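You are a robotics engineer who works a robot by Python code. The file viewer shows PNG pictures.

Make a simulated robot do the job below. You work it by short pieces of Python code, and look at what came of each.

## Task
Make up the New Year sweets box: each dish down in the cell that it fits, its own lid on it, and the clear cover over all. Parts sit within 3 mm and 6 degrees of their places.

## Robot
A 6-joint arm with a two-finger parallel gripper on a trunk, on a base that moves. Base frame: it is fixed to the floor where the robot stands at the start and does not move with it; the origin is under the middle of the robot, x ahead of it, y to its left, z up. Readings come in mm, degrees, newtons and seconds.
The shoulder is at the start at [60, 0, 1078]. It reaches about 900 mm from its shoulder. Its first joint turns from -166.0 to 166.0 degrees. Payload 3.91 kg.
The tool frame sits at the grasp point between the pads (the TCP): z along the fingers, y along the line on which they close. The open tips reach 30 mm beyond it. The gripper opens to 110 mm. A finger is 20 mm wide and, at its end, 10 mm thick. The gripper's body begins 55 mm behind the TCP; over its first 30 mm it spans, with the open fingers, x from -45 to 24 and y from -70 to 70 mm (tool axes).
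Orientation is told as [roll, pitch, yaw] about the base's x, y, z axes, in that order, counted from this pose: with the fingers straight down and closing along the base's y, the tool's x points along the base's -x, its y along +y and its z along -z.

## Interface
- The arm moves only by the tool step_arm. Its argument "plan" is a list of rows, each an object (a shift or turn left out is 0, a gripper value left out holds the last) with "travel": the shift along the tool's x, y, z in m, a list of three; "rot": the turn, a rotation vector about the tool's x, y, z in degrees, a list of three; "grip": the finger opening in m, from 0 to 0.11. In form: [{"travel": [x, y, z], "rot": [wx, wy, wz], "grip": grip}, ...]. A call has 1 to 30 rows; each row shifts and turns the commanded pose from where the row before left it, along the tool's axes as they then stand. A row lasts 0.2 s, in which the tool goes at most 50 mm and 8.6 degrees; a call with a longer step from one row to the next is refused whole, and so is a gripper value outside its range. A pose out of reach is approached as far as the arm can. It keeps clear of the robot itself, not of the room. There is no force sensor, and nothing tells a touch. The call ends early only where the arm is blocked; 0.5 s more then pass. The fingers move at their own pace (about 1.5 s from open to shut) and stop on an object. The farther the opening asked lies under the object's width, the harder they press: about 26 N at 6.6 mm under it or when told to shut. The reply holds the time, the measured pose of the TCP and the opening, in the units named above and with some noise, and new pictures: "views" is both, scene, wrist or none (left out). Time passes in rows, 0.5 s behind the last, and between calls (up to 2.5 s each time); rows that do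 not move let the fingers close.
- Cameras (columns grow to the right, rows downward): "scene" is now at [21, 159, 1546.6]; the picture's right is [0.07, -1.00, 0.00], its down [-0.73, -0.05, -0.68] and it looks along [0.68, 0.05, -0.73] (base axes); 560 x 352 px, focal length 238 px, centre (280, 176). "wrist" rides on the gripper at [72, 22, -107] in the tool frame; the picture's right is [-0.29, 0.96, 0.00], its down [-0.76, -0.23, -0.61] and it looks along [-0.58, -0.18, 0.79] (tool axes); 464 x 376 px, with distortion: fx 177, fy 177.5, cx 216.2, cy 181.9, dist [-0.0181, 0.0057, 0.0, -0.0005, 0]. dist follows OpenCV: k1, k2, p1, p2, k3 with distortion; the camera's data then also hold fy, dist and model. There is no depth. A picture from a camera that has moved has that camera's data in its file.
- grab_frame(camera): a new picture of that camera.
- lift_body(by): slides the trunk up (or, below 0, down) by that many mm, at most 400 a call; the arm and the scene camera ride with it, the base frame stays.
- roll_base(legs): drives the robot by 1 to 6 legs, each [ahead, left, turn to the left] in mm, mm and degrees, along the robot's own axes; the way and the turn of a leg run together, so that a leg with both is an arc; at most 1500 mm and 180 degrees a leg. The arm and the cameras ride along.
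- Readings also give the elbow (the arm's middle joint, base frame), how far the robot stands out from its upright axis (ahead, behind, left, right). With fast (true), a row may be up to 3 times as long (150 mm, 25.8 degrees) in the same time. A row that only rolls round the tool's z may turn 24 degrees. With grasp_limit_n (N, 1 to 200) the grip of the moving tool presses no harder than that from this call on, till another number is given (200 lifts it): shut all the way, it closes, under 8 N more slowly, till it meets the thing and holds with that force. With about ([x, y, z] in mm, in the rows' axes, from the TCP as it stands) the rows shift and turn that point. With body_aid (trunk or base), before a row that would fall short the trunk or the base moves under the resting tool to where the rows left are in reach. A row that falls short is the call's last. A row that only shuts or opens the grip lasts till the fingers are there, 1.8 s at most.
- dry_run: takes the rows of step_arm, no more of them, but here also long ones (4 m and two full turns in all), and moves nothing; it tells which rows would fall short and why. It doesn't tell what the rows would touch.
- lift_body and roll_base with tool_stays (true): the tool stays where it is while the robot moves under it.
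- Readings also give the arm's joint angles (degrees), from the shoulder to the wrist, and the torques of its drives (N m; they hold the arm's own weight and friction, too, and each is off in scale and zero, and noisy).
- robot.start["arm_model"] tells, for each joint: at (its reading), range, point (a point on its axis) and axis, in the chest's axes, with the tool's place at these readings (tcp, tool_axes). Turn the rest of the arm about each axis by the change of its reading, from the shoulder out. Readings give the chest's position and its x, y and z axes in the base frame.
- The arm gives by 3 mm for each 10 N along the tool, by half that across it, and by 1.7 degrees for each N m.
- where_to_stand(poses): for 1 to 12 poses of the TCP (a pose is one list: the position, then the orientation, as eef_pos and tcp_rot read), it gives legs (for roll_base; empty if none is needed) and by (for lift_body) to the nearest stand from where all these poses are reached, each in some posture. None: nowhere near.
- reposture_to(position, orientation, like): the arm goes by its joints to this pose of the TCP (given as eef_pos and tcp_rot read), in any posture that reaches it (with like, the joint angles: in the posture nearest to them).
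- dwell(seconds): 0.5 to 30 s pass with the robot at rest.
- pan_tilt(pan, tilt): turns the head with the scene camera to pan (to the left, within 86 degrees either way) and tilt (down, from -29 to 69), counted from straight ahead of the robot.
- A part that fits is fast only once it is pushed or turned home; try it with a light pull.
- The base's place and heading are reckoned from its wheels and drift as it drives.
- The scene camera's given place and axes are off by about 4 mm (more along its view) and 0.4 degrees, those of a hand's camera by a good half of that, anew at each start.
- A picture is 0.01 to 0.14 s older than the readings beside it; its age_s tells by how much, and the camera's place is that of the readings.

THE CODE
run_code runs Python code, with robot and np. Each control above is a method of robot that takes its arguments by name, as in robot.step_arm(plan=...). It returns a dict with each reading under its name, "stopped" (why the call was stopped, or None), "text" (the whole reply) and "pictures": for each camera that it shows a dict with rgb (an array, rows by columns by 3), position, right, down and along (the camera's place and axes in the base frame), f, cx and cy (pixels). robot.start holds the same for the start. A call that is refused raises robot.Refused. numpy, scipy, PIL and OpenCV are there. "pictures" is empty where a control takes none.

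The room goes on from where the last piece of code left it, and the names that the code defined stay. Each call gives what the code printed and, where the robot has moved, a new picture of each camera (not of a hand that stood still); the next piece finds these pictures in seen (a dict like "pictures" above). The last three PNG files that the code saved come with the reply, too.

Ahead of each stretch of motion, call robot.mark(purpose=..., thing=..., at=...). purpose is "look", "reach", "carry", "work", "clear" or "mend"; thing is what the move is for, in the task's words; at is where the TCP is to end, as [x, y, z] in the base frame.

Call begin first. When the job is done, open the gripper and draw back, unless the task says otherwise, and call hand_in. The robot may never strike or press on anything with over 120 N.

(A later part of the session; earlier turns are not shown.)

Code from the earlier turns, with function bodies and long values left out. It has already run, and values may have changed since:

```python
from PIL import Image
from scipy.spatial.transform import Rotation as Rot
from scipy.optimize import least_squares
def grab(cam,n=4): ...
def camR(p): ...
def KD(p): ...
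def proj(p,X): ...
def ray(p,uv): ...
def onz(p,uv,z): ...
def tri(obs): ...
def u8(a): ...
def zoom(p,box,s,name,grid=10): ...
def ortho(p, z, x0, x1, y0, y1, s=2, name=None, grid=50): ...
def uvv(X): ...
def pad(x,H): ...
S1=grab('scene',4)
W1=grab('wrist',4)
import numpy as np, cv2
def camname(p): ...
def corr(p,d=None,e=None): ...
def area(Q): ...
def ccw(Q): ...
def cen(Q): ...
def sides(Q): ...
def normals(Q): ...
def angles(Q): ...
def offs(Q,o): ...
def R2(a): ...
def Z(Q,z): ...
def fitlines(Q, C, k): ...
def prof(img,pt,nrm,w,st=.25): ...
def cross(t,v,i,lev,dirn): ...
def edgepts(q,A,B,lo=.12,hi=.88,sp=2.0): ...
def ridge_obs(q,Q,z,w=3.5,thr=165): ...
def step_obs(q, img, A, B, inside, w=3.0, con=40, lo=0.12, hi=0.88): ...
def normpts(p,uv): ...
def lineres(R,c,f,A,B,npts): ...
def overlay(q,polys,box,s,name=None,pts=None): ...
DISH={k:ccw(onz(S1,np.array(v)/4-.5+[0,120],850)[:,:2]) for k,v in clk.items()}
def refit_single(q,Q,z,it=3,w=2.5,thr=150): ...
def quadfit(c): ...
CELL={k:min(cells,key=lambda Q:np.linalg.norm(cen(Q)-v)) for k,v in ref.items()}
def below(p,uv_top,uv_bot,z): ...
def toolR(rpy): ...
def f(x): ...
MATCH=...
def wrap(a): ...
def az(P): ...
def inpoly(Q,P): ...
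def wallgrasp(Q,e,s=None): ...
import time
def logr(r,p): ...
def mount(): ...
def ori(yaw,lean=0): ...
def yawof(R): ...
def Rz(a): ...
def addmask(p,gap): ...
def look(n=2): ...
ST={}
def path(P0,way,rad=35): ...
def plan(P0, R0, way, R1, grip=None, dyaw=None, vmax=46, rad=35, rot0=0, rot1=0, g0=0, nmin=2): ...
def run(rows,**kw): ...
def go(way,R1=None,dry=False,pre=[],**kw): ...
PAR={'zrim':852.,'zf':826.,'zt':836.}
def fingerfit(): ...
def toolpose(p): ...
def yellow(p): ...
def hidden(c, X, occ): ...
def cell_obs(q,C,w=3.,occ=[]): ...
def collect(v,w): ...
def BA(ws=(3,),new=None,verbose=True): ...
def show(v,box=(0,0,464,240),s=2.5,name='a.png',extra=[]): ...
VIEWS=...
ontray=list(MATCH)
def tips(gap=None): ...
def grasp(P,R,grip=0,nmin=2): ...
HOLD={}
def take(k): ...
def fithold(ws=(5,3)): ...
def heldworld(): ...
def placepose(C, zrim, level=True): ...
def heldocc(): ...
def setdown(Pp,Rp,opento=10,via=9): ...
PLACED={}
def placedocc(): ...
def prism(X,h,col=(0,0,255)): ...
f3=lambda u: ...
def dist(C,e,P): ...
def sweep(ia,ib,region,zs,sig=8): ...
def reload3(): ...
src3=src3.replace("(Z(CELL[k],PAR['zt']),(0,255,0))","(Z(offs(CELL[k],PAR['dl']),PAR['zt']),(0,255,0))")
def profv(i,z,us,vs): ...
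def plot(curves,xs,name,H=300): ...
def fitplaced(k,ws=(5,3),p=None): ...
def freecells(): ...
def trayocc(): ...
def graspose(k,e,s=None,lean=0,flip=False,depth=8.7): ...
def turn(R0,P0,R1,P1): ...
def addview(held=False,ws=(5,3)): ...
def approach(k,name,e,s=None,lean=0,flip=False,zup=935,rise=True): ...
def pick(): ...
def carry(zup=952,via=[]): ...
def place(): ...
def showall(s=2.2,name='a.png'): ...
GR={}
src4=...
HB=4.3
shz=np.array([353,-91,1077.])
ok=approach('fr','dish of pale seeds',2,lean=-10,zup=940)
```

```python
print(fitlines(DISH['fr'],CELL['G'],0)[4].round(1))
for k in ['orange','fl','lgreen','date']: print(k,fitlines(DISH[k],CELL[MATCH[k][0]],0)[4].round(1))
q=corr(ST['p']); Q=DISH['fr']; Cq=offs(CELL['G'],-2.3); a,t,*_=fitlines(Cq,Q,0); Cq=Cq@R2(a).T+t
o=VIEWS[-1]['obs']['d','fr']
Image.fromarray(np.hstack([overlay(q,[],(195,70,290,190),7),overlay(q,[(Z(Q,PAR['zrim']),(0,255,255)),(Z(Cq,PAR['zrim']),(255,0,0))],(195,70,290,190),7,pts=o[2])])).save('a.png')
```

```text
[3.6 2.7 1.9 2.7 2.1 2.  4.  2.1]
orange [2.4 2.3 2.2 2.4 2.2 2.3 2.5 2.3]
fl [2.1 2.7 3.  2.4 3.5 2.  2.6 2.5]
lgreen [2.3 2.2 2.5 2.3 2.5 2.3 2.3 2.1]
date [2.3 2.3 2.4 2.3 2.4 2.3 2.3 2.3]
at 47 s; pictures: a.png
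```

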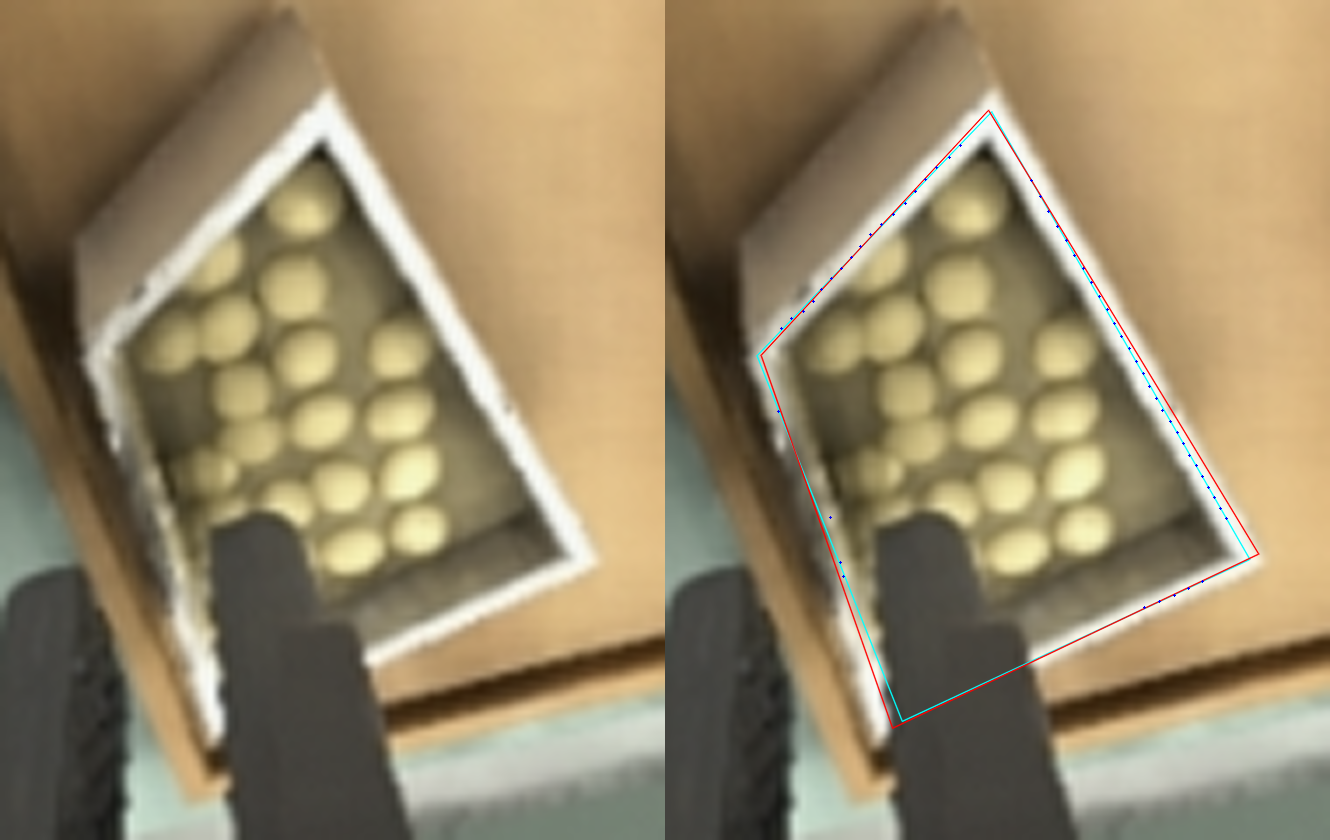

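```python
def snap(k,skip):
    Cq=offs(CELL[MATCH[k][0]],-2.3); a,t,*_=fitlines(Cq,DISH[k],0); Cq=Cq@R2(a).T+t; c0=cen(Cq); obs=[]
    for v in VIEWS:
        if ('d',k) in v['obs'] and camname(v['p'])=='wrist':
            o=v['obs']['d',k]; m=o[0]!=skip; q=corr(v['p']); obs.append((camR(q),q['position'],o[0][m],o[1][m],1 if v is VIEWS[-1] or v is VIEWS[-2] else .4))
    def model(x): return (Cq-c0)@R2(x[0]).T+c0+x[1:]
    def f(x):
        P=Z(model(x),PAR['zrim']); return np.concatenate([w*lineres(R,c,177,P[e],P[(e+1)%4],N) for R,c,e,N,w in obs]+[x*.05])
    s=least_squares(f,np.zeros(3),loss='soft_l1',f_scale=.3); DISH[k]=model(s.x); print('snap',s.x.round(2),'mad %.2f'%np.median(abs(s.fun)))
def pick():
    k=GR['k']; e=GR['a'][1]; snap(k,e); G,R=graspose(*GR['a']); r=grasp(G,R); ontray.remove(k); addview(ws=(3,)); snap(k,e); take(k); fithold((3,))
    print('depth %.1f'%(PAR['zrim']-(ST['P']+ST['R'][:,2]*30)[2]))
    return 1.5<r['finger_gap']<4
if pick(): print(carry())
showall()
```

```text
snap [-1.19  0.21 -0.6 ] mad 0.09
t 48.6 tcp [1047.6 -145.6  884.6] err [1.5 1.1 1. ] gap 2.3 [0.05, -26.62, -0.38, -7.48, 0.03, -0.03, -0.06]
view 24 e [-0.33 -1.07 -0.2   0.02  0.   -0.03] cal [-1.11 -0.44 -1.84  0.14 -0.01  0.03] {'orange': 76} zrim 862.4 zf 832.9
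snap [-1.17  0.14 -0.59] mad 0.08
in hand [ 0.11  0.25 -0.    0.    0.   -0.04] n [29 16  0 10] mad 0.11
depth 7.1
rows 17 t 53.1 tcp [620.8 258.  907.9] err [ 0.6  1.7 -0.2] [ 0.12 -0.11 -0.31] gap 2.1 j [-56.4, 41.4, 0.0, 94.9, -14.8, 42.3, 87.4]
in hand [ 0.37  0.27  0.01  0.   -0.01 -0.1 ] n [29 12  0 10] mad 0.19
view 25 e [ 0.77  0.54 -0.1  -0.01  0.05  0.05] cal [-1.05 -0.84 -1.38  0.14 -0.    0.03] {'A': 34, 'H': 42} zrim 861.7 zf 832.2
in hand [ 0.36  0.27  0.01  0.   -0.01 -0.1 ] n [29 12  0 10] mad 0.20
to go [ -1.3  -2.4 -19.2] [-0.2  0.2  0.3] gaps [2.3 2.3 2.3 2.3 2.3 2.3 2.3 2.3]
True
at 53 s; pictures: scene, wrist, a.png
```

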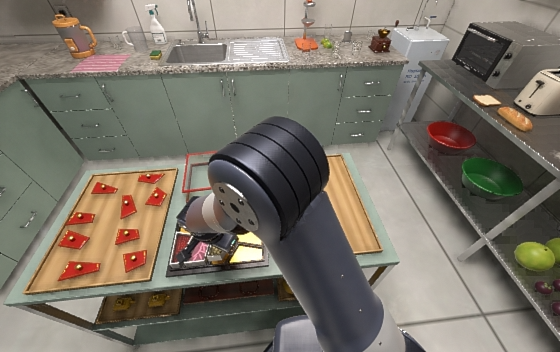

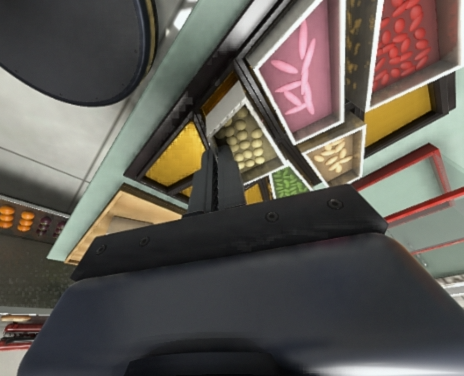

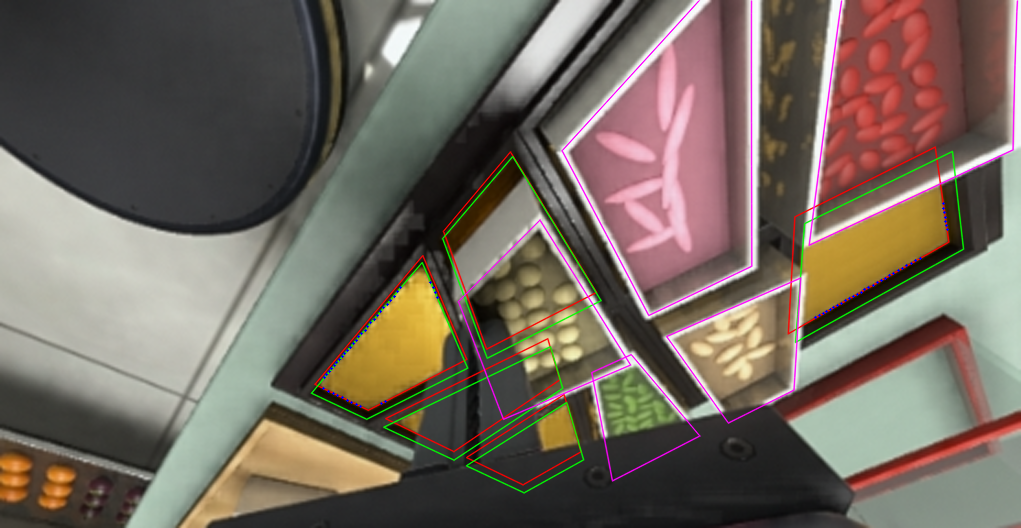

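```python
place()
PL={k:X[:,:2].copy() for k,X in PLACED.items()}; PAR['zb']=PAR['zrim']+HB
src3=src3.replace("ix={k:16+8*i for i,k in enumerate(keys)}; v0=16+8*len(keys)","ix={k:17+8*i for i,k in enumerate(keys)}; v0=17+8*len(keys)")
src3=src3.replace("PAR['dl'],np.conc","PAR['dl'],PAR['zb'],np.conc").replace("np.full(v0-16,8.)","np.full(v0-16,8.)")
src3=src3.replace("(DISH if t=='d' else CELL)[k]","{'d':DISH,'c':CELL,'p':PL}[t][k]").replace("(DISH if k[0]=='d' else CELL)[k[1]]","{'d':DISH,'c':CELL,'p':PL}[k[0]][k[1]]")
src3=src3.replace("z=np.full(len(e),x[12]) if k[0]=='d' else","z=np.full(len(e),x[12 if k[0]=='d' else 16]) if k[0]!='c' else").replace("sh=0 if k[0]=='d' else","sh=0 if k[0]!='c' else")
src3=src3.replace("12,13,14,15,*range","12,13,14,15,16,*range").replace("PAR['zrim'],PAR['zf'],PAR['zt'],PAR['dl']=x[12:16]","PAR['zrim'],PAR['zf'],PAR['zt'],PAR['dl'],PAR['zb']=x[12:17]").replace("x[12:16].round(1),sd[12:16].round(1)","x[12:17].round(1).tolist(),sd[12:17].round(1)")
src3=src3.replace("    for k in v['cells']:\n        o=cell_obs","""    for k in v.get('placed',[]):
        o=ridge_obs(q,PL[k],PAR['zb'],w,170)
        o=o[[not hidden(q['position'],onz(q,u,PAR['zb']+1.5)[0],v.get('occ',[])) for u in o[:,1:3]]] if len(o) else o
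        if len(o)>2: v['obs']['p',k]=(o[:,0].astype(int),normpts(q,o[:,1:3]),o[:,1:3])
    for k in v['cells']:\n        o=cell_obs""")
reload3()
for i,ks in {9:['red'],10:['red'],13:['red'],14:['red'],17:['red','pink'],18:['red','pink'],21:['pink','nut'],22:['pink','nut'],25:['red','pink','nut','green'],26:['red','pink','nut','green']}.items(): VIEWS[i]['placed']=ks
t0=time.time(); BA((3,)); print(time.time()-t0)
def addview(held=False,ws=(5,3)):
    p=ST['p']; occ=placedocc()+(heldocc() if held else [])
    near=lambda Q:np.linalg.norm(cen(Q)-ST['P'][:2])<230
    for k in PLACED:
        if k not in PL: PL[k]=PLACED[k][:,:2].copy()
    VIEWS.append(dict(p=p,dishes=[k for k in ontray if near(DISH[k])],cells=[c for c in freecells() if near(CELL[c])],occ=occ,placed=[k for k in PL if near(PL[k]) and k!=GR['k']]))
    BA(ws,new=1,verbose=False); v=VIEWS[-1]
    print('view',len(VIEWS)-1,'e',p['e'].round(2),{k[1]:len(o[0]) for k,o in v['obs'].items()},'zrim %.1f zf %.1f zb %.1f'%(PAR['zrim'],PAR['zf'],PAR['zb']))
for k in PL: print(k,fitlines(PL[k],CELL[MATCH[k][0]],0)[0].round(1),(cen(PL[k])-cen(offs(CELL[MATCH[k][0]],-2.3))).round(1))
GR['k']='fl'; snap('fl',-1)
G,R=graspose('fl',1,None,15); go([np.r_[ST['P'][:2],945],np.r_[G[:2],945],G+[0,0,24]],R,dry=True,rot0=14,dyaw=turn(ST['R'],ST['P'],R,G))
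```

```text
rows 6 t 54.6 tcp [620.6 255.5 888.1] err [ 0.2 -0.8 -0.7] gap 10.1 [-0.13, -17.62, -0.46, -4.74, -0.25, 0.01, 0.02]
fr in cell: shift/turn [-0.7 -0.1 -0.   0.3  0.4  1.7] n [29 10  0  7] mad 0.10
view 26 e [ 0.32  0.49 -0.18 -0.02  0.02 -0.02] cal [-1.01 -1.01 -1.15  0.14  0.    0.03] {'A': 29, 'H': 41} zrim 861.5 zf 831.8
fr in cell: shift/turn [-0.3  0.   0.5  0.6  0.4  1.7] n [29 11  0  7] mad 0.10
wrist [-1.07 -0.97 -1.13  0.15  0.04  0.04] sd [0.4  1.01 1.23 0.06 0.05 0.04] z [861.5, 831.8, 838.9, 0.3, 865.2] [1.6 1.5 1.5 0.1 1.5] cam in tool [  72.    20.  -102.5    9.2]
 view 23 wrist 159 mad 0.05 out 1 [-0.19  0.16  0.21 -0.   -0.01  0.  ]
 view 24 wrist 77 mad 0.04 out 0 [-0.34 -1.14 -0.21  0.02  0.   -0.03]
 view 25 wrist 300 mad 0.06 out 0 [ 0.52  0.39  0.18 -0.01  0.08  0.06]
 view 26 wrist 270 mad 0.07 out 0 [ 0.56  0.33 -0.1  -0.03 -0.02 -0.03]
13.57768702507019
red 0.3 [1.  1.2]
pink -0.0 [ 0.9 -0.6]
nut -0.1 [-0.7 -0.9]
green 0.1 [-0.   0.5]
fr -1.7 [-0.8  0.2]
snap [ 0.02 -0.17  1.52] mad 0.03
14 every row is in reach
at 55 s; pictures: scene, wrist
```

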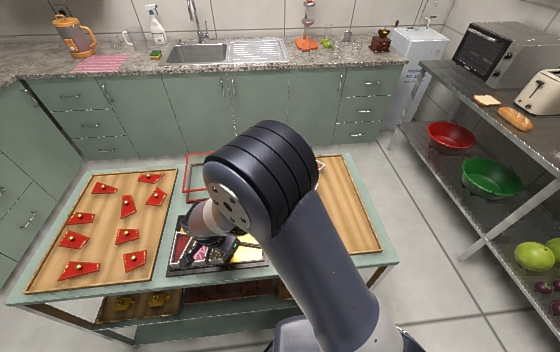

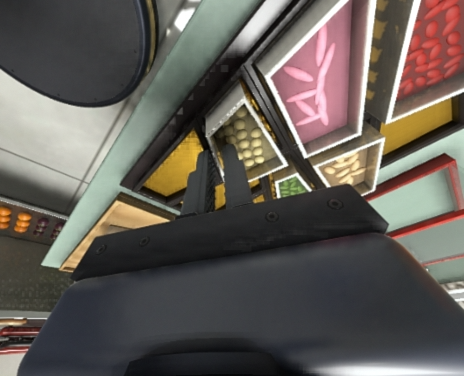

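```python
ok=approach('fl','dish of yellow sweets',1,lean=15,zup=948); print(ok)
snap('fl',1); showall()
```

```text
rows 14 t 57.9 tcp [1021.3  119.2  907.9] err [ 2.5 -1.4  0.2] [-0.3   0.33 -0.01] gap 14.1 j [-13.0, 78.3, 0.0, 19.8, 14.3, 77.2, 107.7]
view 27 e [-0.13 -0.14 -0.1   0.   -0.   -0.  ] {'fl': 69} zrim 861.2 zf 831.5 zb 864.8
edges [14 22  3 30] model moved 0.6 to go [ -2.5   0.5 -24.3]
True
snap [ 0.09 -0.09 -0.06] mad 0.04
at 58 s; pictures: scene, wrist, a.png
```

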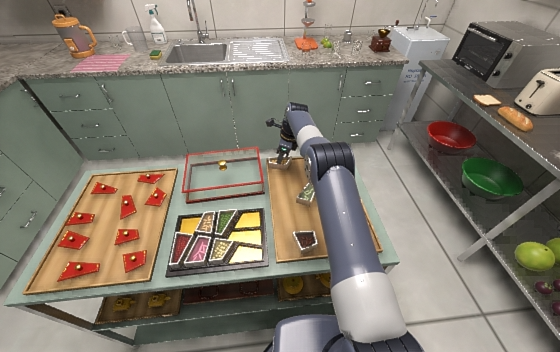

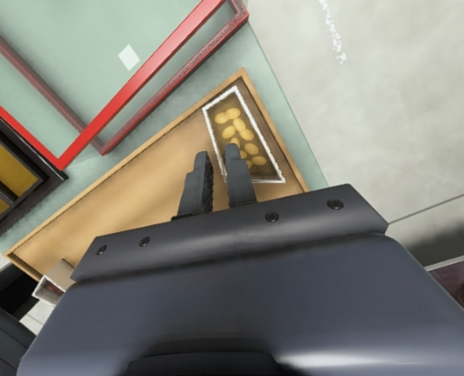

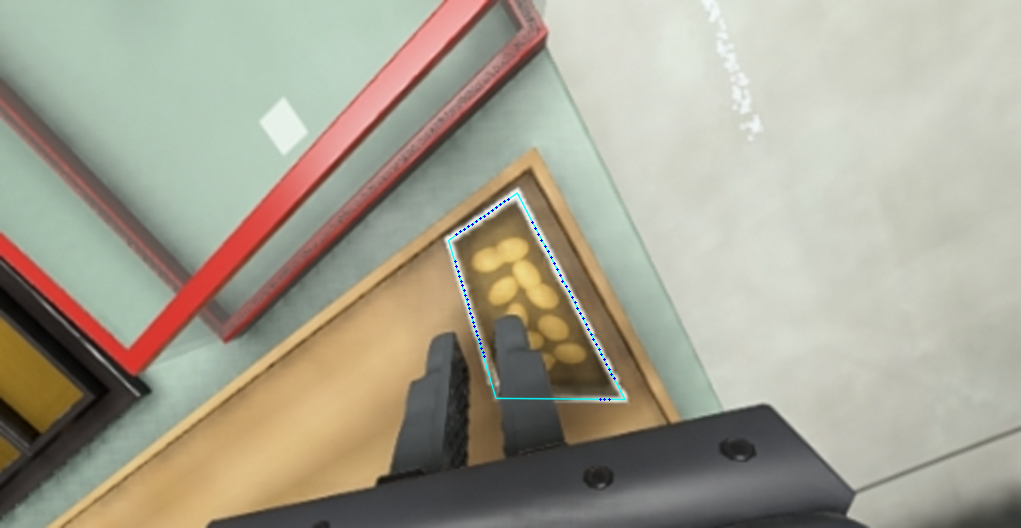

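```python
f22=lambda u:(np.array(u)+.5)/2.2-.5
q=corr(ST['p']); print('cover corner top',tri([(q,f22((131,372))),(corr(W1),(425,132.3)),(corr(S1),(262.5,180.8))]))
if pick():
    Pp,Rp,g=placepose(CELL['H'],PAR['zrim']+HB); via=[np.array([860,70,955.])]
    rows=plan(ST['P'],ST['R'],[np.r_[ST['P'][:2],955]]+via+[np.r_[Pp[:2],955],Pp+[0,0,19]],Rp,rot0=60,rot1=25,dyaw=turn(ST['R'],ST['P'],Rp,Pp),rad=22)
    print(len(rows),turn(ST['R'],ST['P'],Rp,Pp),robot.dry_run(plan=rows[:30])['text'])
```

```text
cover corner top (array([889.95906621, 173.17557727, 888.39830953]), [array([ 1.3, -0.6]), array([2.5, 1. ]), array([0.4, 0.8])])
snap [ 0. -0. -0.] mad 0.04
t 60.0 tcp [1018.7  120.   884.3] err [0.2 0.  0.8] gap 2.4 [-0.32, -27.72, -0.36, -7.3, 0.35, -0.01, -0.06]
view 28 e [0. 0. 0. 0. 0. 0.] {} zrim 861.2 zf 831.5 zb 864.8
snap [ 0.08 -0.09 -0.06] mad 0.04
in hand [-0.18 -0.15 -0.01 -0.    0.    0.05] n [16 11  0 30] mad 0.09
depth 5.9
27 182.25822797188556 every row is in reach
at 60 s; pictures: scene, wrist
```

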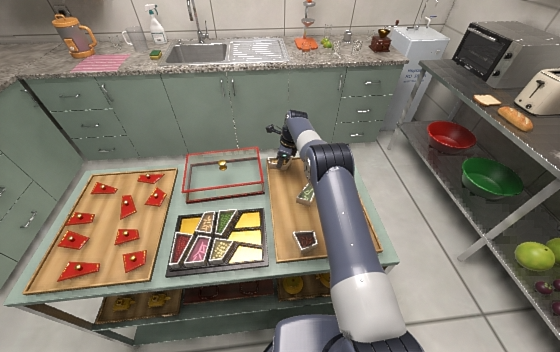

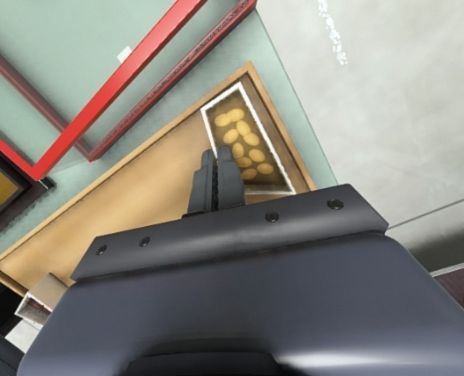

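```python
def carry(zup=952,via=[],rot0=38):
    k=GR['k']; C=CELL[MATCH[k][0]]; Pp,Rp,g=placepose(C,PAR['zb']+.4)
    robot.mark(purpose='carry',thing=GR['name'],at=Pp.round(1).tolist())
    go([np.r_[ST['P'][:2],zup]]+via+[np.r_[Pp[:2],zup],Pp+[0,0,19]],Rp,rot0=rot0,rot1=25,dyaw=turn(ST['R'],ST['P'],Rp,Pp),rad=22)
    fithold(); addview(True); fithold((3,)); Pp,Rp,g=placepose(C,PAR['zb']+.4)
    print('to go',(Pp-ST['P']).round(1),np.degrees(Rot.from_matrix(Rp@ST['R'].T).as_rotvec()).round(1),'gaps',g.round(1))
    return np.linalg.norm((Pp-ST['P'])[:2])<5 and g.min()>1
def place():
    k=GR['k']; Pp,Rp,g=placepose(CELL[MATCH[k][0]],PAR['zb']+.4); setdown(Pp,Rp,via=11)
    PLACED[k]=fitplaced(k); addview(ws=(3,)); PLACED[k]=fitplaced(k); PL[k]=PLACED[k][:,:2].copy()
HB=3.7
print(carry(955,via,60)); showall()
```

```text
rows 27 t 65.8 tcp [652.7 199.4 906. ] err [-3.3 -2.7 -1.3] [ 0.03 -0.11  0.01] gap 2.2 j [-48.1, 45.2, 0.0, 88.7, -10.7, 58.8, -30.4]
in hand [-0.19 -0.23 -0.02 -0.    0.    0.01] n [16 10  1 30] mad 0.12
view 29 e [-0.42  0.5   0.36 -0.01 -0.   -0.02] {'D': 55, 'M': 34} zrim 862.0 zf 832.4 zb 865.7
in hand [-0.19 -0.23 -0.02 -0.    0.    0.01] n [16 10  1 30] mad 0.12
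to go [  2.3   2.1 -17.6] [-0.   0.1 -0.1] gaps [2.3 2.3 2.3 2.3 2.3 2.3 2.3 2.3]
True
at 66 s; pictures: scene, wrist, a.png
```

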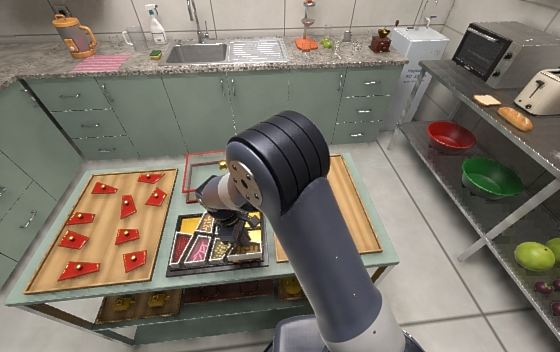

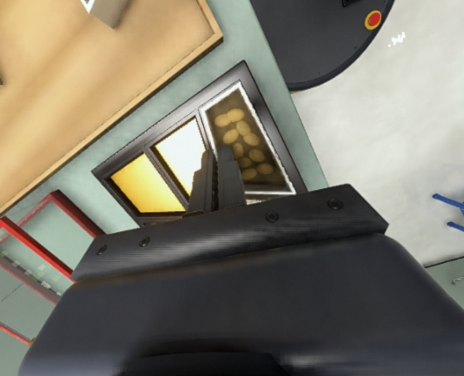

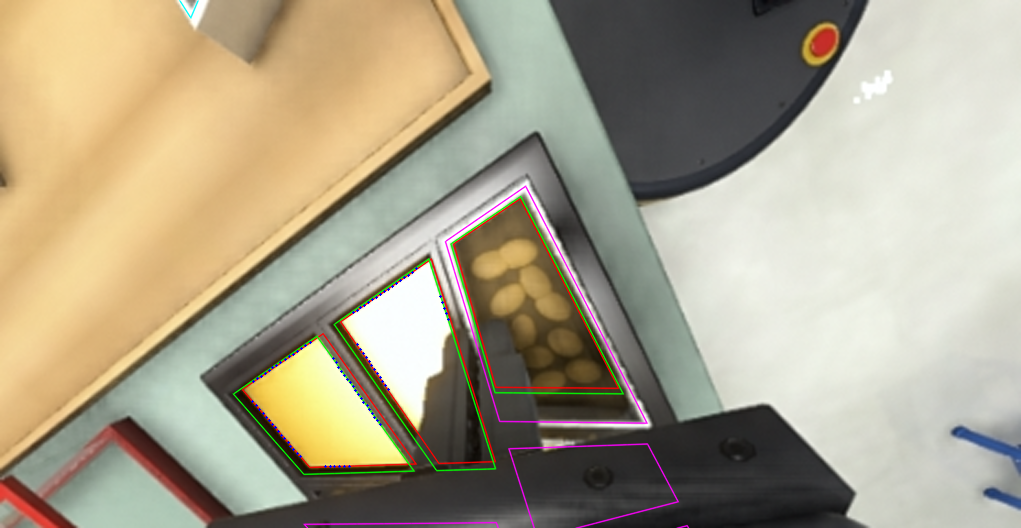

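```python
place()
ok=approach('date','dish of dates',0,flip=True); print(ok); snap('date',0)
showall()
```

```text
rows 6 t 68.0 tcp [655.1 201.2 888.9] err [-0.7 -0.7 -0.3] gap 10.5 [0.58, -18.27, -0.56, -5.05, -0.3, 0.33, -0.05]
fl in cell: shift/turn [-0.8 -0.7  1.3  2.7  1.4 -0.1] n [16 17  0 29] mad 0.09
view 30 e [ 0.24  0.4   0.23 -0.01  0.02 -0.02] {'D': 50, 'M': 34} zrim 862.4 zf 832.7 zb 866.1
fl in cell: shift/turn [-0.8  0.1  1.2  2.7  1.4 -0.1] n [16 17  0 29] mad 0.09
rows 8 t 70.1 tcp [6.659e+02 7.000e-01 9.068e+02] err [ 2.5 -1.6 -0.9] [-0.19  0.16  0.17] gap 14.2 j [-16.3, 31.3, 0.0, 115.0, -0.1, 33.7, -100.1]
view 31 e [ 0.18  0.49 -0.1  -0.01 -0.02 -0.01] {'date': 41, 'lgreen': 20} zrim 862.3 zf 832.6 zb 865.9
edges [ 0 19 20  2] model moved 0.1 to go [ -2.1   1.1 -23.5]
False
snap [ 0.01 -0.03 -0.03] mad 0.03
at 70 s; pictures: scene, wrist, a.png
```

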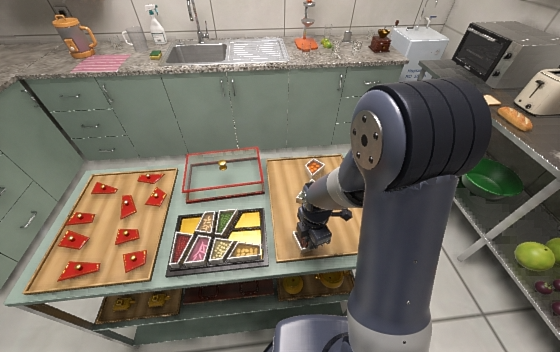

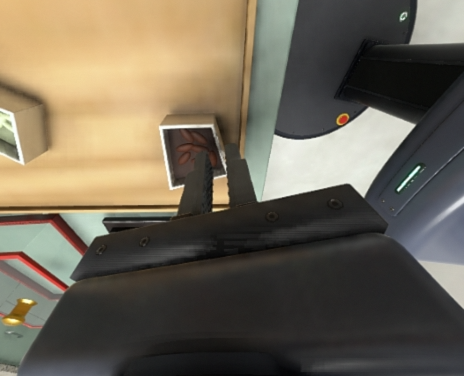

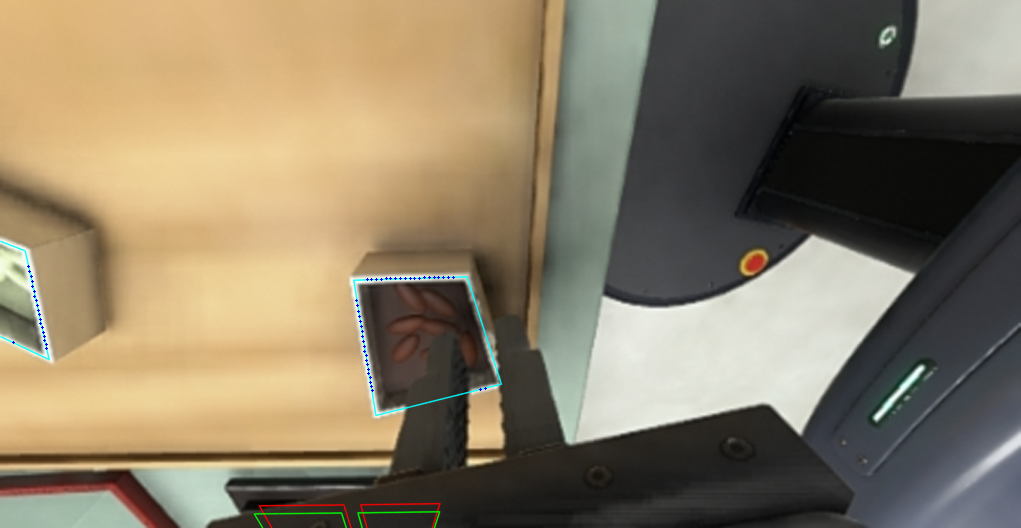

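```python
if pick(): print(carry())
showall()
```

```text
snap [ 0. -0. -0.] mad 0.03
t 71.6 tcp [664.    1.9 884.2] err [ 0.5 -0.2  0.6] gap 2.5 [0.38, -12.99, -0.52, -4.13, -0.12, 0.14, 0.03]
view 32 e [0. 0. 0. 0. 0. 0.] {} zrim 862.3 zf 832.6 zb 865.9
snap [ 0.01 -0.03 -0.03] mad 0.03
in hand [-0.45 -0.52 -0.13  0.04  0.04 -0.1 ] n [ 1 22 25  0] mad 0.28
depth 8.1
rows 17 t 75.4 tcp [711.6 436.9 906.4] err [-2.8  2.4 -0.8] [ 0.08  0.09 -0.07] gap 2.5 j [-55.4, 68.0, 0.0, 40.2, -0.1, 71.8, 44.9]
in hand [-0.39 -0.46 -0.12  0.04  0.03 -0.1 ] n [ 0 22 25  0] mad 0.30
view 33 e [ 0.44  0.35 -0.25  0.   -0.03  0.07] {'red': 64, 'pink': 62, 'nut': 87, 'green': 84, 'fr': 24} zrim 862.2 zf 832.6 zb 865.9
in hand [-0.39 -0.45 -0.12  0.04  0.03 -0.1 ] n [ 0 22 25  0] mad 0.30
to go [  2.7  -2.8 -18.6] [-0.1 -0.1  0.1] gaps [2.3 2.3 2.3 2.3 2.3 2.3 2.3 2.3]
True
at 75 s; pictures: scene, wrist, a.png
```

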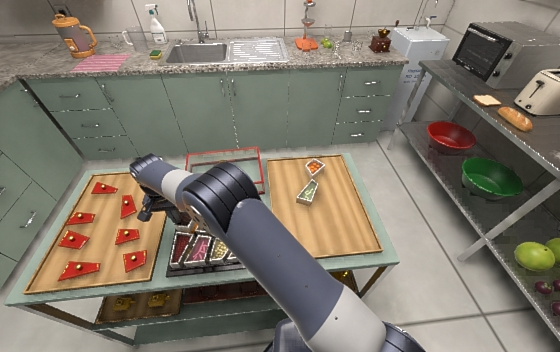

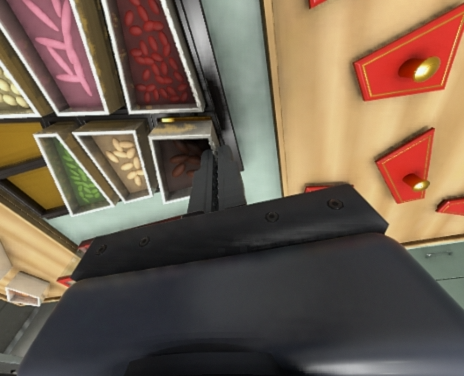

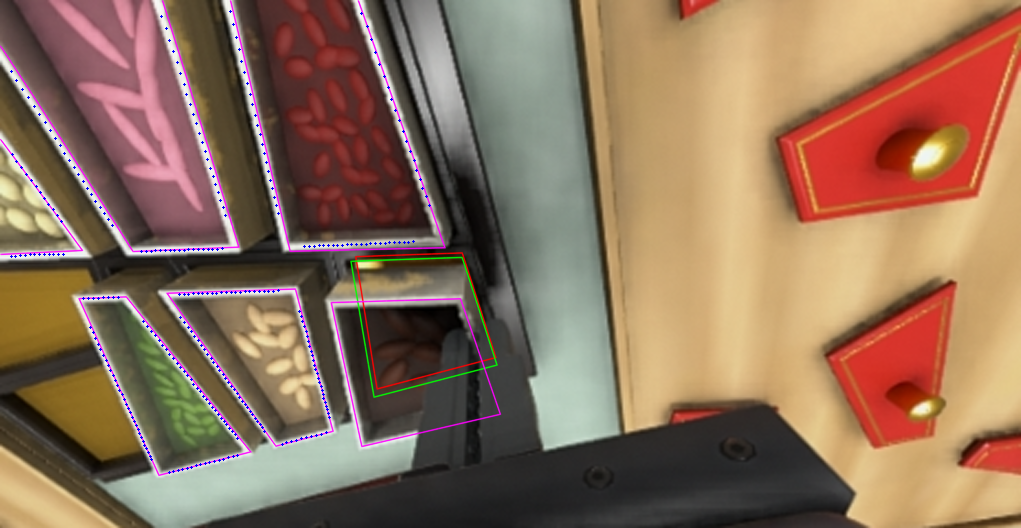

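```python
src4=src4.replace("x/[.5,.4,.25,.2,.2,.3]*1.0","x/[2,1.5,.4,.2,.2,.4]*1.0"); 
h=dict(HOLD); exec(src4); HOLD.update(h); fithold((3,))
place()
ok=approach('lgreen','dish of light green sweets',3); print(ok); snap('lgreen',3)
showall()
```

```text
in hand [-0.53 -0.76 -0.03  0.01  0.01 -0.12] n [ 0 22 25  0] mad 0.15
rows 6 t 77.0 tcp [714.1 433.6 888.9] err [-0.2 -1.1  0.7] gap 10.7 [0.26, -25.29, -0.47, -7.07, 0.0, 0.18, -0.03]
date in cell: shift/turn [ 0.  -1.3  0.6  1.1  1.1 -0. ] n [ 0 22 25  0] mad 0.05
view 34 e [ 0.63 -0.48  0.87 -0.06  0.    0.01] {'red': 66, 'pink': 52, 'nut': 93, 'green': 86, 'fr': 7, 'D': 32, 'M': 9} zrim 862.2 zf 832.6 zb 866.0
date in cell: shift/turn [ 0.2 -0.4  0.3  1.2  1.  -0. ] n [ 0 22 25  0] mad 0.05
rows 14 t 80.4 tcp [879.1 -13.8 908.3] err [0.6 1.4 0.9] [-0.3  -0.13  0.25] gap 14.2 j [-8.0, 52.6, 0.0, 71.5, -0.4, 55.8, 25.4]
view 35 e [ 0.59  0.76  0.31 -0.02  0.01  0.01] {'lgreen': 51} zrim 862.2 zf 832.7 zb 866.0
edges [ 0 16 26  9] model moved 0.1 to go [ -1.8  -1.5 -25.1]
True
snap [-0.01  0.05  0.06] mad 0.03
at 80 s; pictures: scene, wrist, a.png
```

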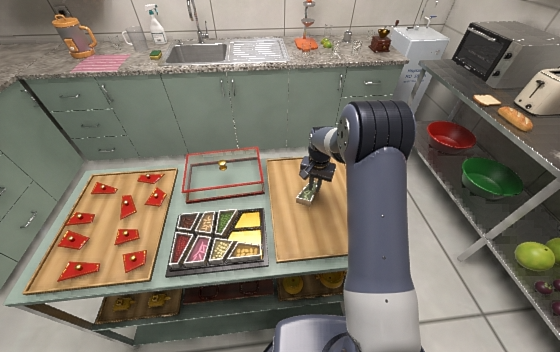

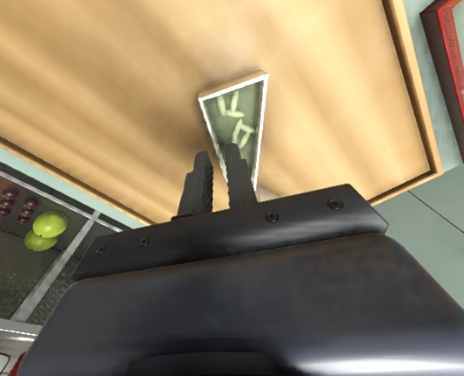

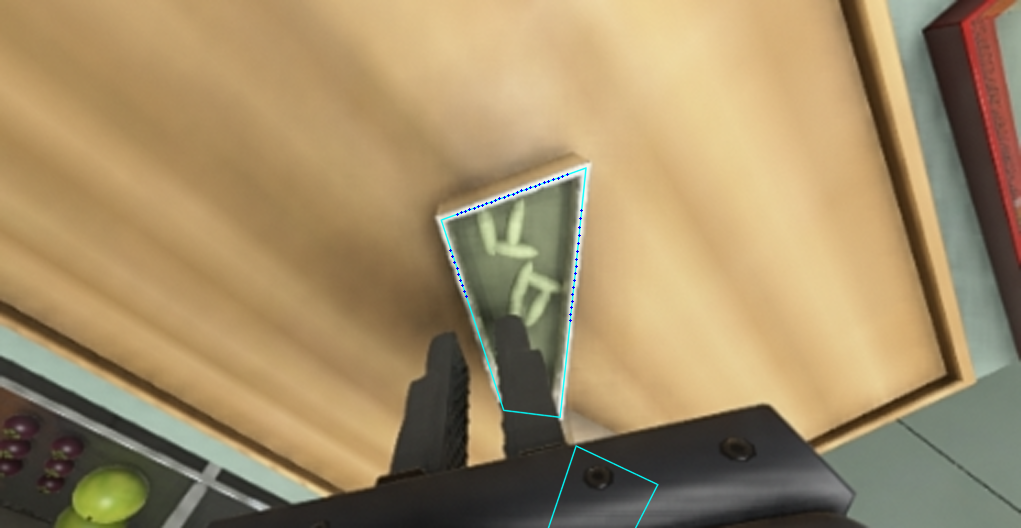

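```python
if pick(): print(carry())
showall()
fitplaced('fl');
```

```text
snap [-0.  0.  0.] mad 0.03
t 81.7 tcp [878.7 -16.4 884. ] err [ 0.2 -1.3  0.5] gap 2.5 [0.13, -21.15, -0.71, -5.54, -0.1, 0.14, -0.09]
view 36 e [0. 0. 0. 0. 0. 0.] {} zrim 862.2 zf 832.7 zb 866.0
snap [-0.01  0.05  0.06] mad 0.03
in hand [-1.22 -1.31 -0.04 -0.01  0.01  0.02] n [ 0 28 30  7] mad 0.07
depth 8.2
rows 18 t 85.8 tcp [713.1 204.9 907.2] err [-0.1 -4.3  0. ] [-0.06  0.14  0.2 ] gap 2.2 j [-39.2, 45.0, 0.0, 86.8, 0.0, 48.3, -59.8]
in hand [-1.16 -1.36 -0.05 -0.01  0.01  0.06] n [ 0 13 30  7] mad 0.12
view 37 e [-0.32  0.9  -0.45 -0.03 -0.02 -0.02] {'fr': 5, 'D': 56} zrim 862.1 zf 832.6 zb 865.9
in hand [-1.16 -1.35 -0.05 -0.01  0.01  0.06] n [ 0 13 30  7] mad 0.12
to go [ -0.4   3.9 -20. ] [ 0.  -0.1 -0.2] gaps [2.3 2.3 2.3 2.3 2.3 2.3 2.3 2.3]
True
fl in cell: shift/turn [-0.5 -0.6  1.2 -0.6 -0.4  0.3] n [18 30 20 30] mad 0.08
at 86 s; pictures: scene, wrist, a.png
```

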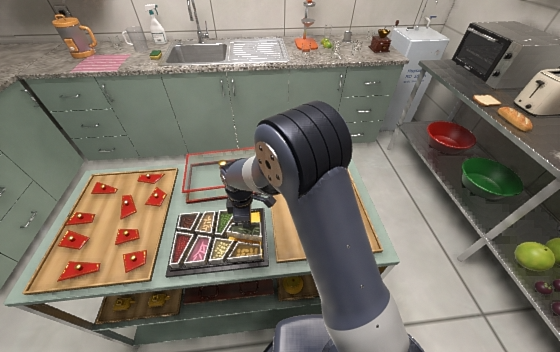

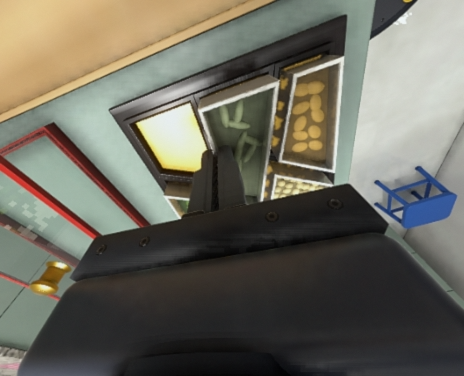

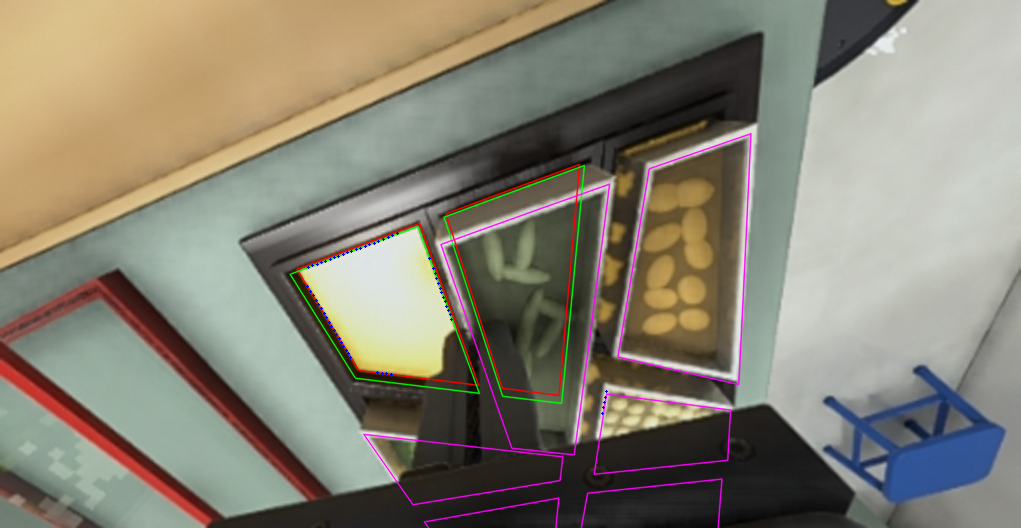

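```python
PLACED['fl']=fitplaced('fl'); PL['fl']=PLACED['fl'][:,:2].copy()
S4=grab('scene',4)
ims=[]
for p in [VIEWS[26]['p'],VIEWS[29]['p'],VIEWS[33]['p'],VIEWS[37]['p'],S4]:
    a=ortho(corr(p),PAR['zb'],570,690,215,325,3.2,None,0).copy()
    for Q,col in[(offs(CELL['G'],-2.3),(255,0,0)),(PL['fr'],(0,0,255))]:
        cv2.polylines(a,[np.round((np.c_[325-Q[:,1],690-Q[:,0]]*3.2-.5)*16).astype(np.int32)],True,col,1,cv2.LINE_AA,4)
    ims.append(a)
Image.fromarray(np.hstack(ims)).save('a.png')
```

```text
fl in cell: shift/turn [-0.5 -0.6  1.2 -0.6 -0.4  0.3] n [18 30 20 30] mad 0.08
at 86 s; pictures: a.png
```

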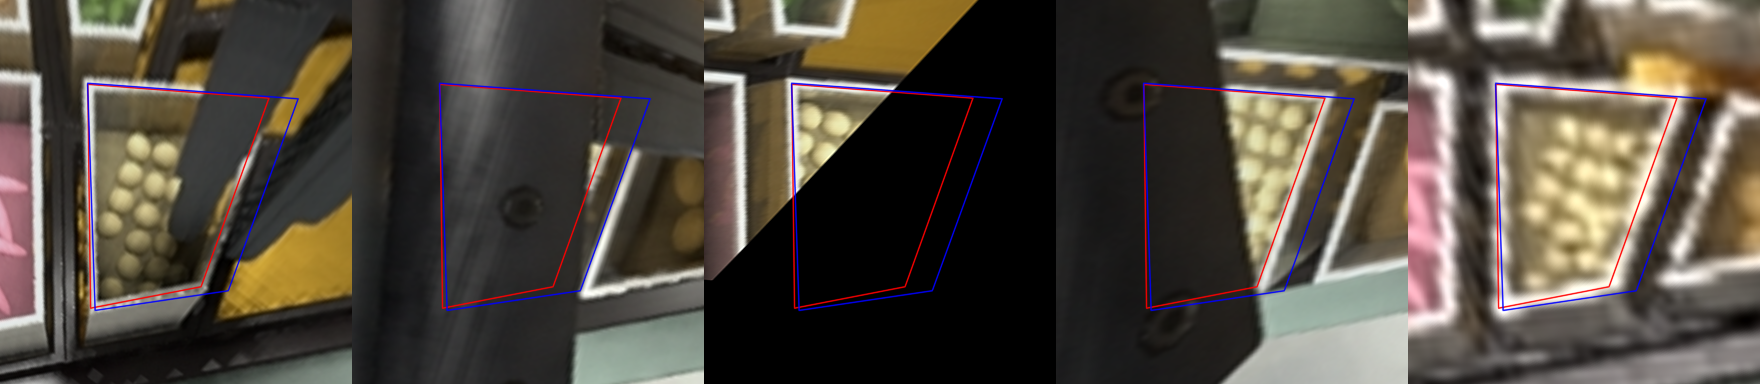

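```python
def rigid(k,Q):
    Cq=offs(CELL[MATCH[k][0]],-2.3); a,t,*_=fitlines(Cq,Q,0); return Cq@R2(a).T+t
src3=src3.replace("        Rs=[camR(v['p']) for v in VIEWS]","""        for k in keys:
            if k[0]=='p': mu[ix[k]:ix[k]+8]=rigid(k[1],PL[k[1]]).ravel(); sg[ix[k]:ix[k]+8]=.8
        Rs=[camR(v['p']) for v in VIEWS]""")
reload3(); PL['fr']=offs(CELL['G'],-2.3)
for k in PL: PLACED[k]=Z(PL[k],PAR['zb'])
def placedocc(): return [(ccw(offs(X[:,:2],1.5)),829,PAR['zb']+.5) for X in PLACED.values()]
VIEWS[-1]['occ']=placedocc()+heldocc()
BA((3,),new=12,verbose=False); fithold((3,))
for k in PL: print(k,fitlines(PL[k],CELL[MATCH[k][0]],0)[0].round(1),(cen(PL[k])-cen(offs(CELL[MATCH[k][0]],-2.3))).round(1),fitlines(PL[k],CELL[MATCH[k][0]],0)[3].round(1),end='; ')
Pp,Rp,g=placepose(CELL['M'],PAR['zb']+.4); print((Pp-ST['P']).round(1),{k[1]:len(o[0]) for k,o in VIEWS[-1]['obs'].items()})
place()
ok=approach('orange','dish of orange sweets',2,lean=-10,zup=942); print(ok); snap('orange',2)
showall()
```

```text
in hand [-1.16 -1.35 -0.05 -0.01  0.01  0.06] n [ 0 13 30  7] mad 0.12
red 0.2 [1.  1.2] 0.6; pink -0.1 [ 0.9 -0.6] 0.3; nut -0.1 [-0.7 -0.9] 0.1; green 0.1 [-0.2  0.5] 0.2; fr -0.3 [ 0.2 -0.6] 0.1; fl -0.1 [-0.7 -0.3] 0.1; date 0.0 [ 0.1 -0.4] 0.0; [ -0.7   3.7 -19.9] {'fr': 18, 'fl': 80, 'D': 43}
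rows 6 t 87.4 tcp [712.5 209.4 887.6] err [-0.6  0.3 -0.4] gap 10.6 [0.34, -18.39, -0.13, -5.29, 0.01, 0.21, -0.11]
lgreen in cell: shift/turn [-0.4 -0.8 -0.3 -0.5 -0.1  0.2] n [ 0 11 30  7] mad 0.10
view 38 e [-0.38  0.65  0.18 -0.03 -0.02 -0.03] {'fl': 101, 'D': 59} zrim 862.1 zf 832.4 zb 865.8
lgreen in cell: shift/turn [ 0.2 -0.1 -0.1 -0.5 -0.1  0.3] n [ 0 11 30  7] mad 0.11
rows 13 t 90.8 tcp [1040.8  -43.9  905.9] err [-2.   0.4 -2.4] [0.13 0.09 0.04] gap 14.5 j [-1.3, 74.6, 0.0, 27.0, 8.3, 72.3, -53.8]
view 39 e [ 0.   -0.02 -0.82  0.    0.    0.01] {'orange': 65} zrim 862.3 zf 832.6 zb 866.0
edges [27 26  9  3] model moved 0.1 to go [  2.5   0.1 -22.2]
True
snap [-0.09  0.14 -0.04] mad 0.03
at 91 s; pictures: scene, wrist, a.png
```

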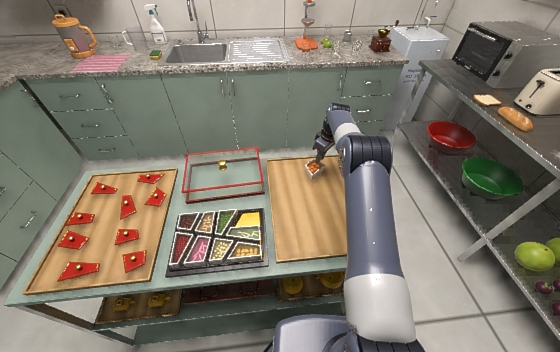

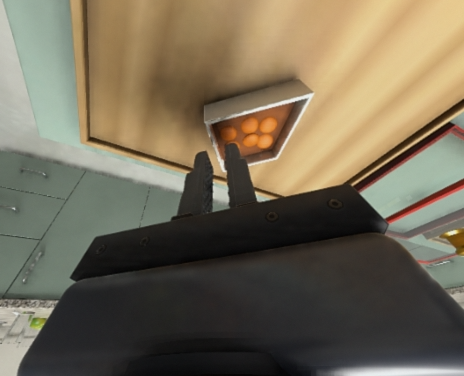

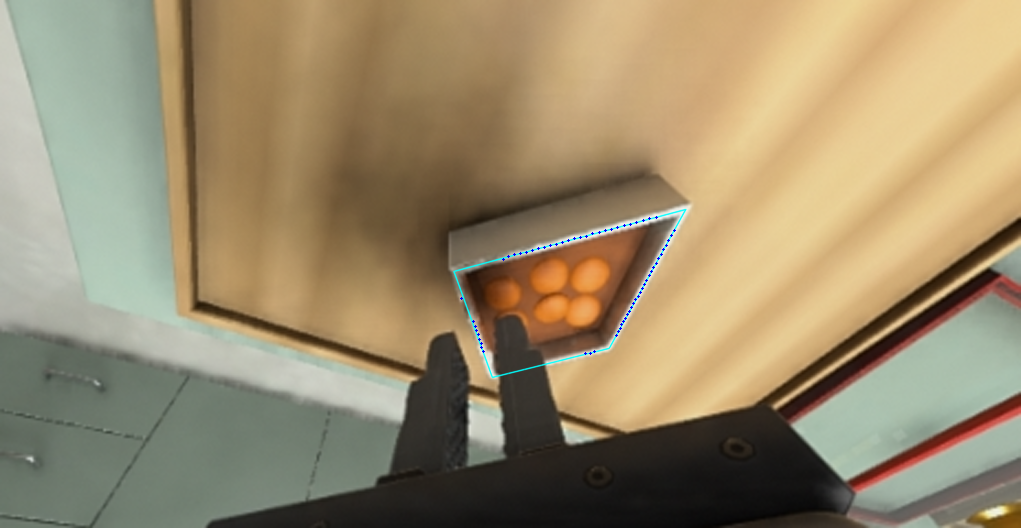

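```python
if pick(): print(carry(960,[np.array([830,70,958.])],45))
showall()
```

```text
snap [-0.  0. -0.] mad 0.03
t 92.2 tcp [1042.   -44.4  886. ] err [-0.7 -0.   1.7] gap 2.9 [-0.32, -26.33, -0.35, -6.7, 0.1, 0.11, -0.06]
view 40 e [0. 0. 0. 0. 0. 0.] {} zrim 862.2 zf 832.6 zb 866.0
snap [-0.09  0.14 -0.04] mad 0.03
in hand [-0.05  0.68 -0.05 -0.01 -0.01  0.03] n [30 24  0  9] mad 0.09
depth 5.7
rows 12 t 95.6 tcp [757.4 176.3 908.2] err [ 0.   2.3 -0.9] [-0.05 -0.02 -0.06] gap 2.3 j [-34.6, 43.8, 0.0, 90.0, -6.9, 37.2, 29.2]
in hand [ 0.22  0.94 -0.02 -0.01  0.02  0.08] n [29 20  0 10] mad 0.12
view 41 e [-0.5   0.31  0.55 -0.03 -0.02 -0.02] {'nut': 54, 'green': 67, 'lgreen': 102} zrim 862.0 zf 832.4 zb 865.7
in hand [ 0.22  0.94 -0.02 -0.01  0.02  0.08] n [29 20  0 10] mad 0.11
to go [ -0.4  -1.9 -17.8] [0.1 0.  0.1] gaps [2.3 2.3 2.3 2.3 2.3 2.3 2.3 2.3]
True
at 96 s; pictures: scene, wrist, a.png
```

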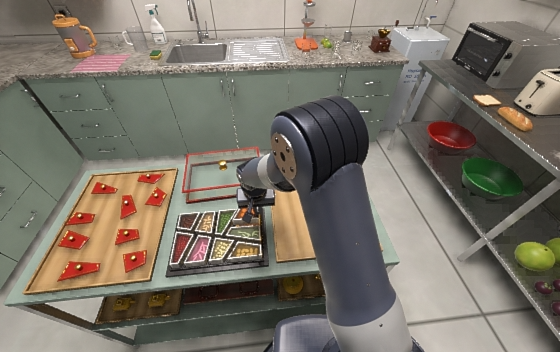

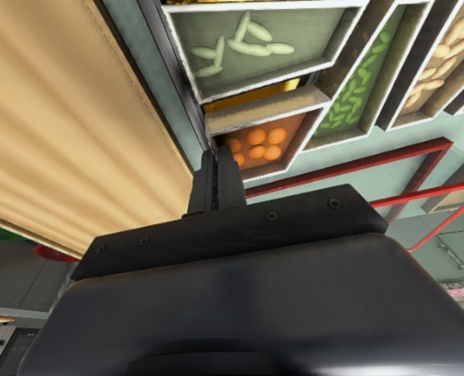

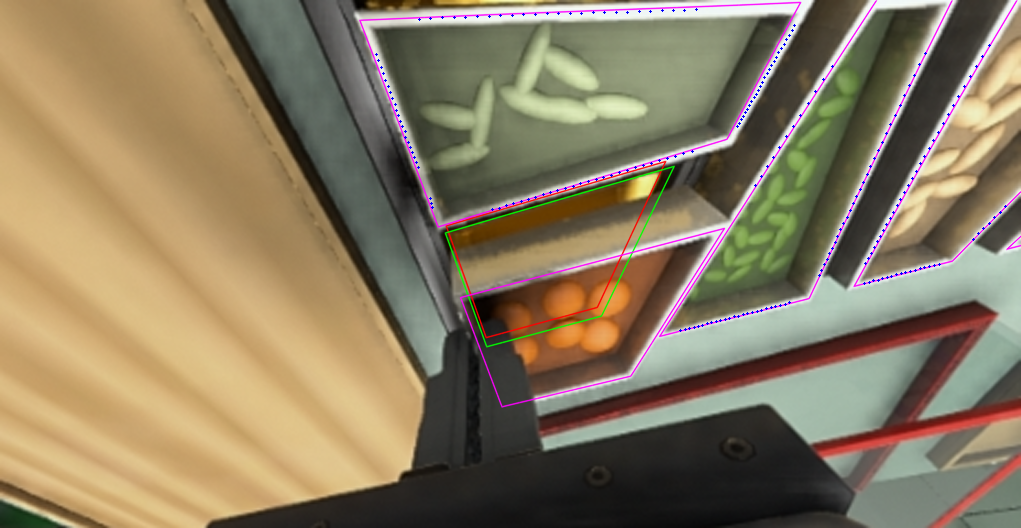

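```python
place(); PLACED['orange']=Z(PL['orange'],PAR['zb'])
S5=grab('scene',4)
def redness(p): a=p['rgb']; return (a[...,0]-a[...,1])/(a[...,0]+a[...,1]+20)*255
q=corr(S1); img=redness(q); big=cv2.resize(img,None,fx=4,fy=4,interpolation=cv2.INTER_CUBIC)
m=np.zeros(big.shape,np.uint8); cv2.fillPoly(m,[np.array([(92,174),(175,168),(149,277),(27,290)])*4],1)
cs,_=cv2.findContours(((big>85)&(m>0)).astype(np.uint8),cv2.RETR_EXTERNAL,cv2.CHAIN_APPROX_NONE)
lids=[ccw(onz(q,(quadfit(cv2.convexHull(c) if 0 else c)+.5)/4-.5,833)[:,:2]) for c in cs if cv2.contourArea(c)>800]
LID={}
for Q in lids:
    res=sorted([(float(round(fitlines(np.roll(Q,-j,0),PL[k],0)[3],1)),k,j,float(round(fitlines(np.roll(Q,-j,0),PL[k],0)[2],1)),round(fitlines(np.roll(Q,-j,0),PL[k],0)[0])) for k in PL for j in range(4)])
    print(cen(Q).round(),uvv(cen(Q)),res[:2]); LID[res[0][1]]=np.roll(Q,-res[0][2],0)
print(len(LID))
overlay(corr(S5),[(Z(Q,833),(0,255,255)) for Q in LID.values()],(20,160,280,300),5,'a.png');
```

```text
rows 6 t 97.1 tcp [756.5 173.2 890.1] err [-1.1 -0.5  0.2] gap 10.4 [0.16, -18.22, -0.5, -5.6, -0.14, 0.0, -0.01]
orange in cell: shift/turn [-1.5 -0.6  0.3 -0.7 -0.2 -0.2] n [30 19  0  6] mad 0.05
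view 42 e [ 0.71  0.28  1.09 -0.02 -0.03 -0.01] {'nut': 41, 'green': 88, 'lgreen': 86} zrim 861.5 zf 831.9 zb 865.3
orange in cell: shift/turn [-0.5 -0.3  0.2 -0.4  0.   0. ] n [30 19  0  6] mad 0.05
[546. 684.] [660. 576.] [(1.7, 'red', 3, 0.7, -100), (4.6, 'fl', 0, -2.2, -10)]
[587. 535.] [673. 422.] [(2.7, 'date', 1, 0.7, -114), (3.6, 'orange', 3, 3.3, 65)]
[636. 765.] [762. 639.] [(2.4, 'pink', 1, 1.5, 97), (5.3, 'nut', 3, -0.8, -78)]
[665. 600.] [761. 471.] [(1.8, 'fr', 3, 0.7, -112), (4.1, 'nut', 1, 2.6, 73)]
[714. 791.] [844. 650.] [(3.3, 'nut', 1, 0.9, 85), (3.7, 'fl', 0, 2.0, -5)]
[780. 658.] [885. 508.] [(2.9, 'green', 2, -0.6, 144), (3.4, 'lgreen', 3, 0.8, 61)]
[825. 571.] [914. 415.] [(3.0, 'orange', 3, 2.0, 106), (5.9, 'date', 2, -1.3, -170)]
[849. 793.] [977. 629.] [(4.0, 'green', 3, 1.7, -92), (4.9, 'pink', 1, 1.1, 87)]
[921. 636.] [1019.  461.] [(5.7, 'fl', 0, 1.3, 179), (10.1, 'red', 3, 3.6, 90)]
8
at 97 s; pictures: scene, wrist, a.png
```

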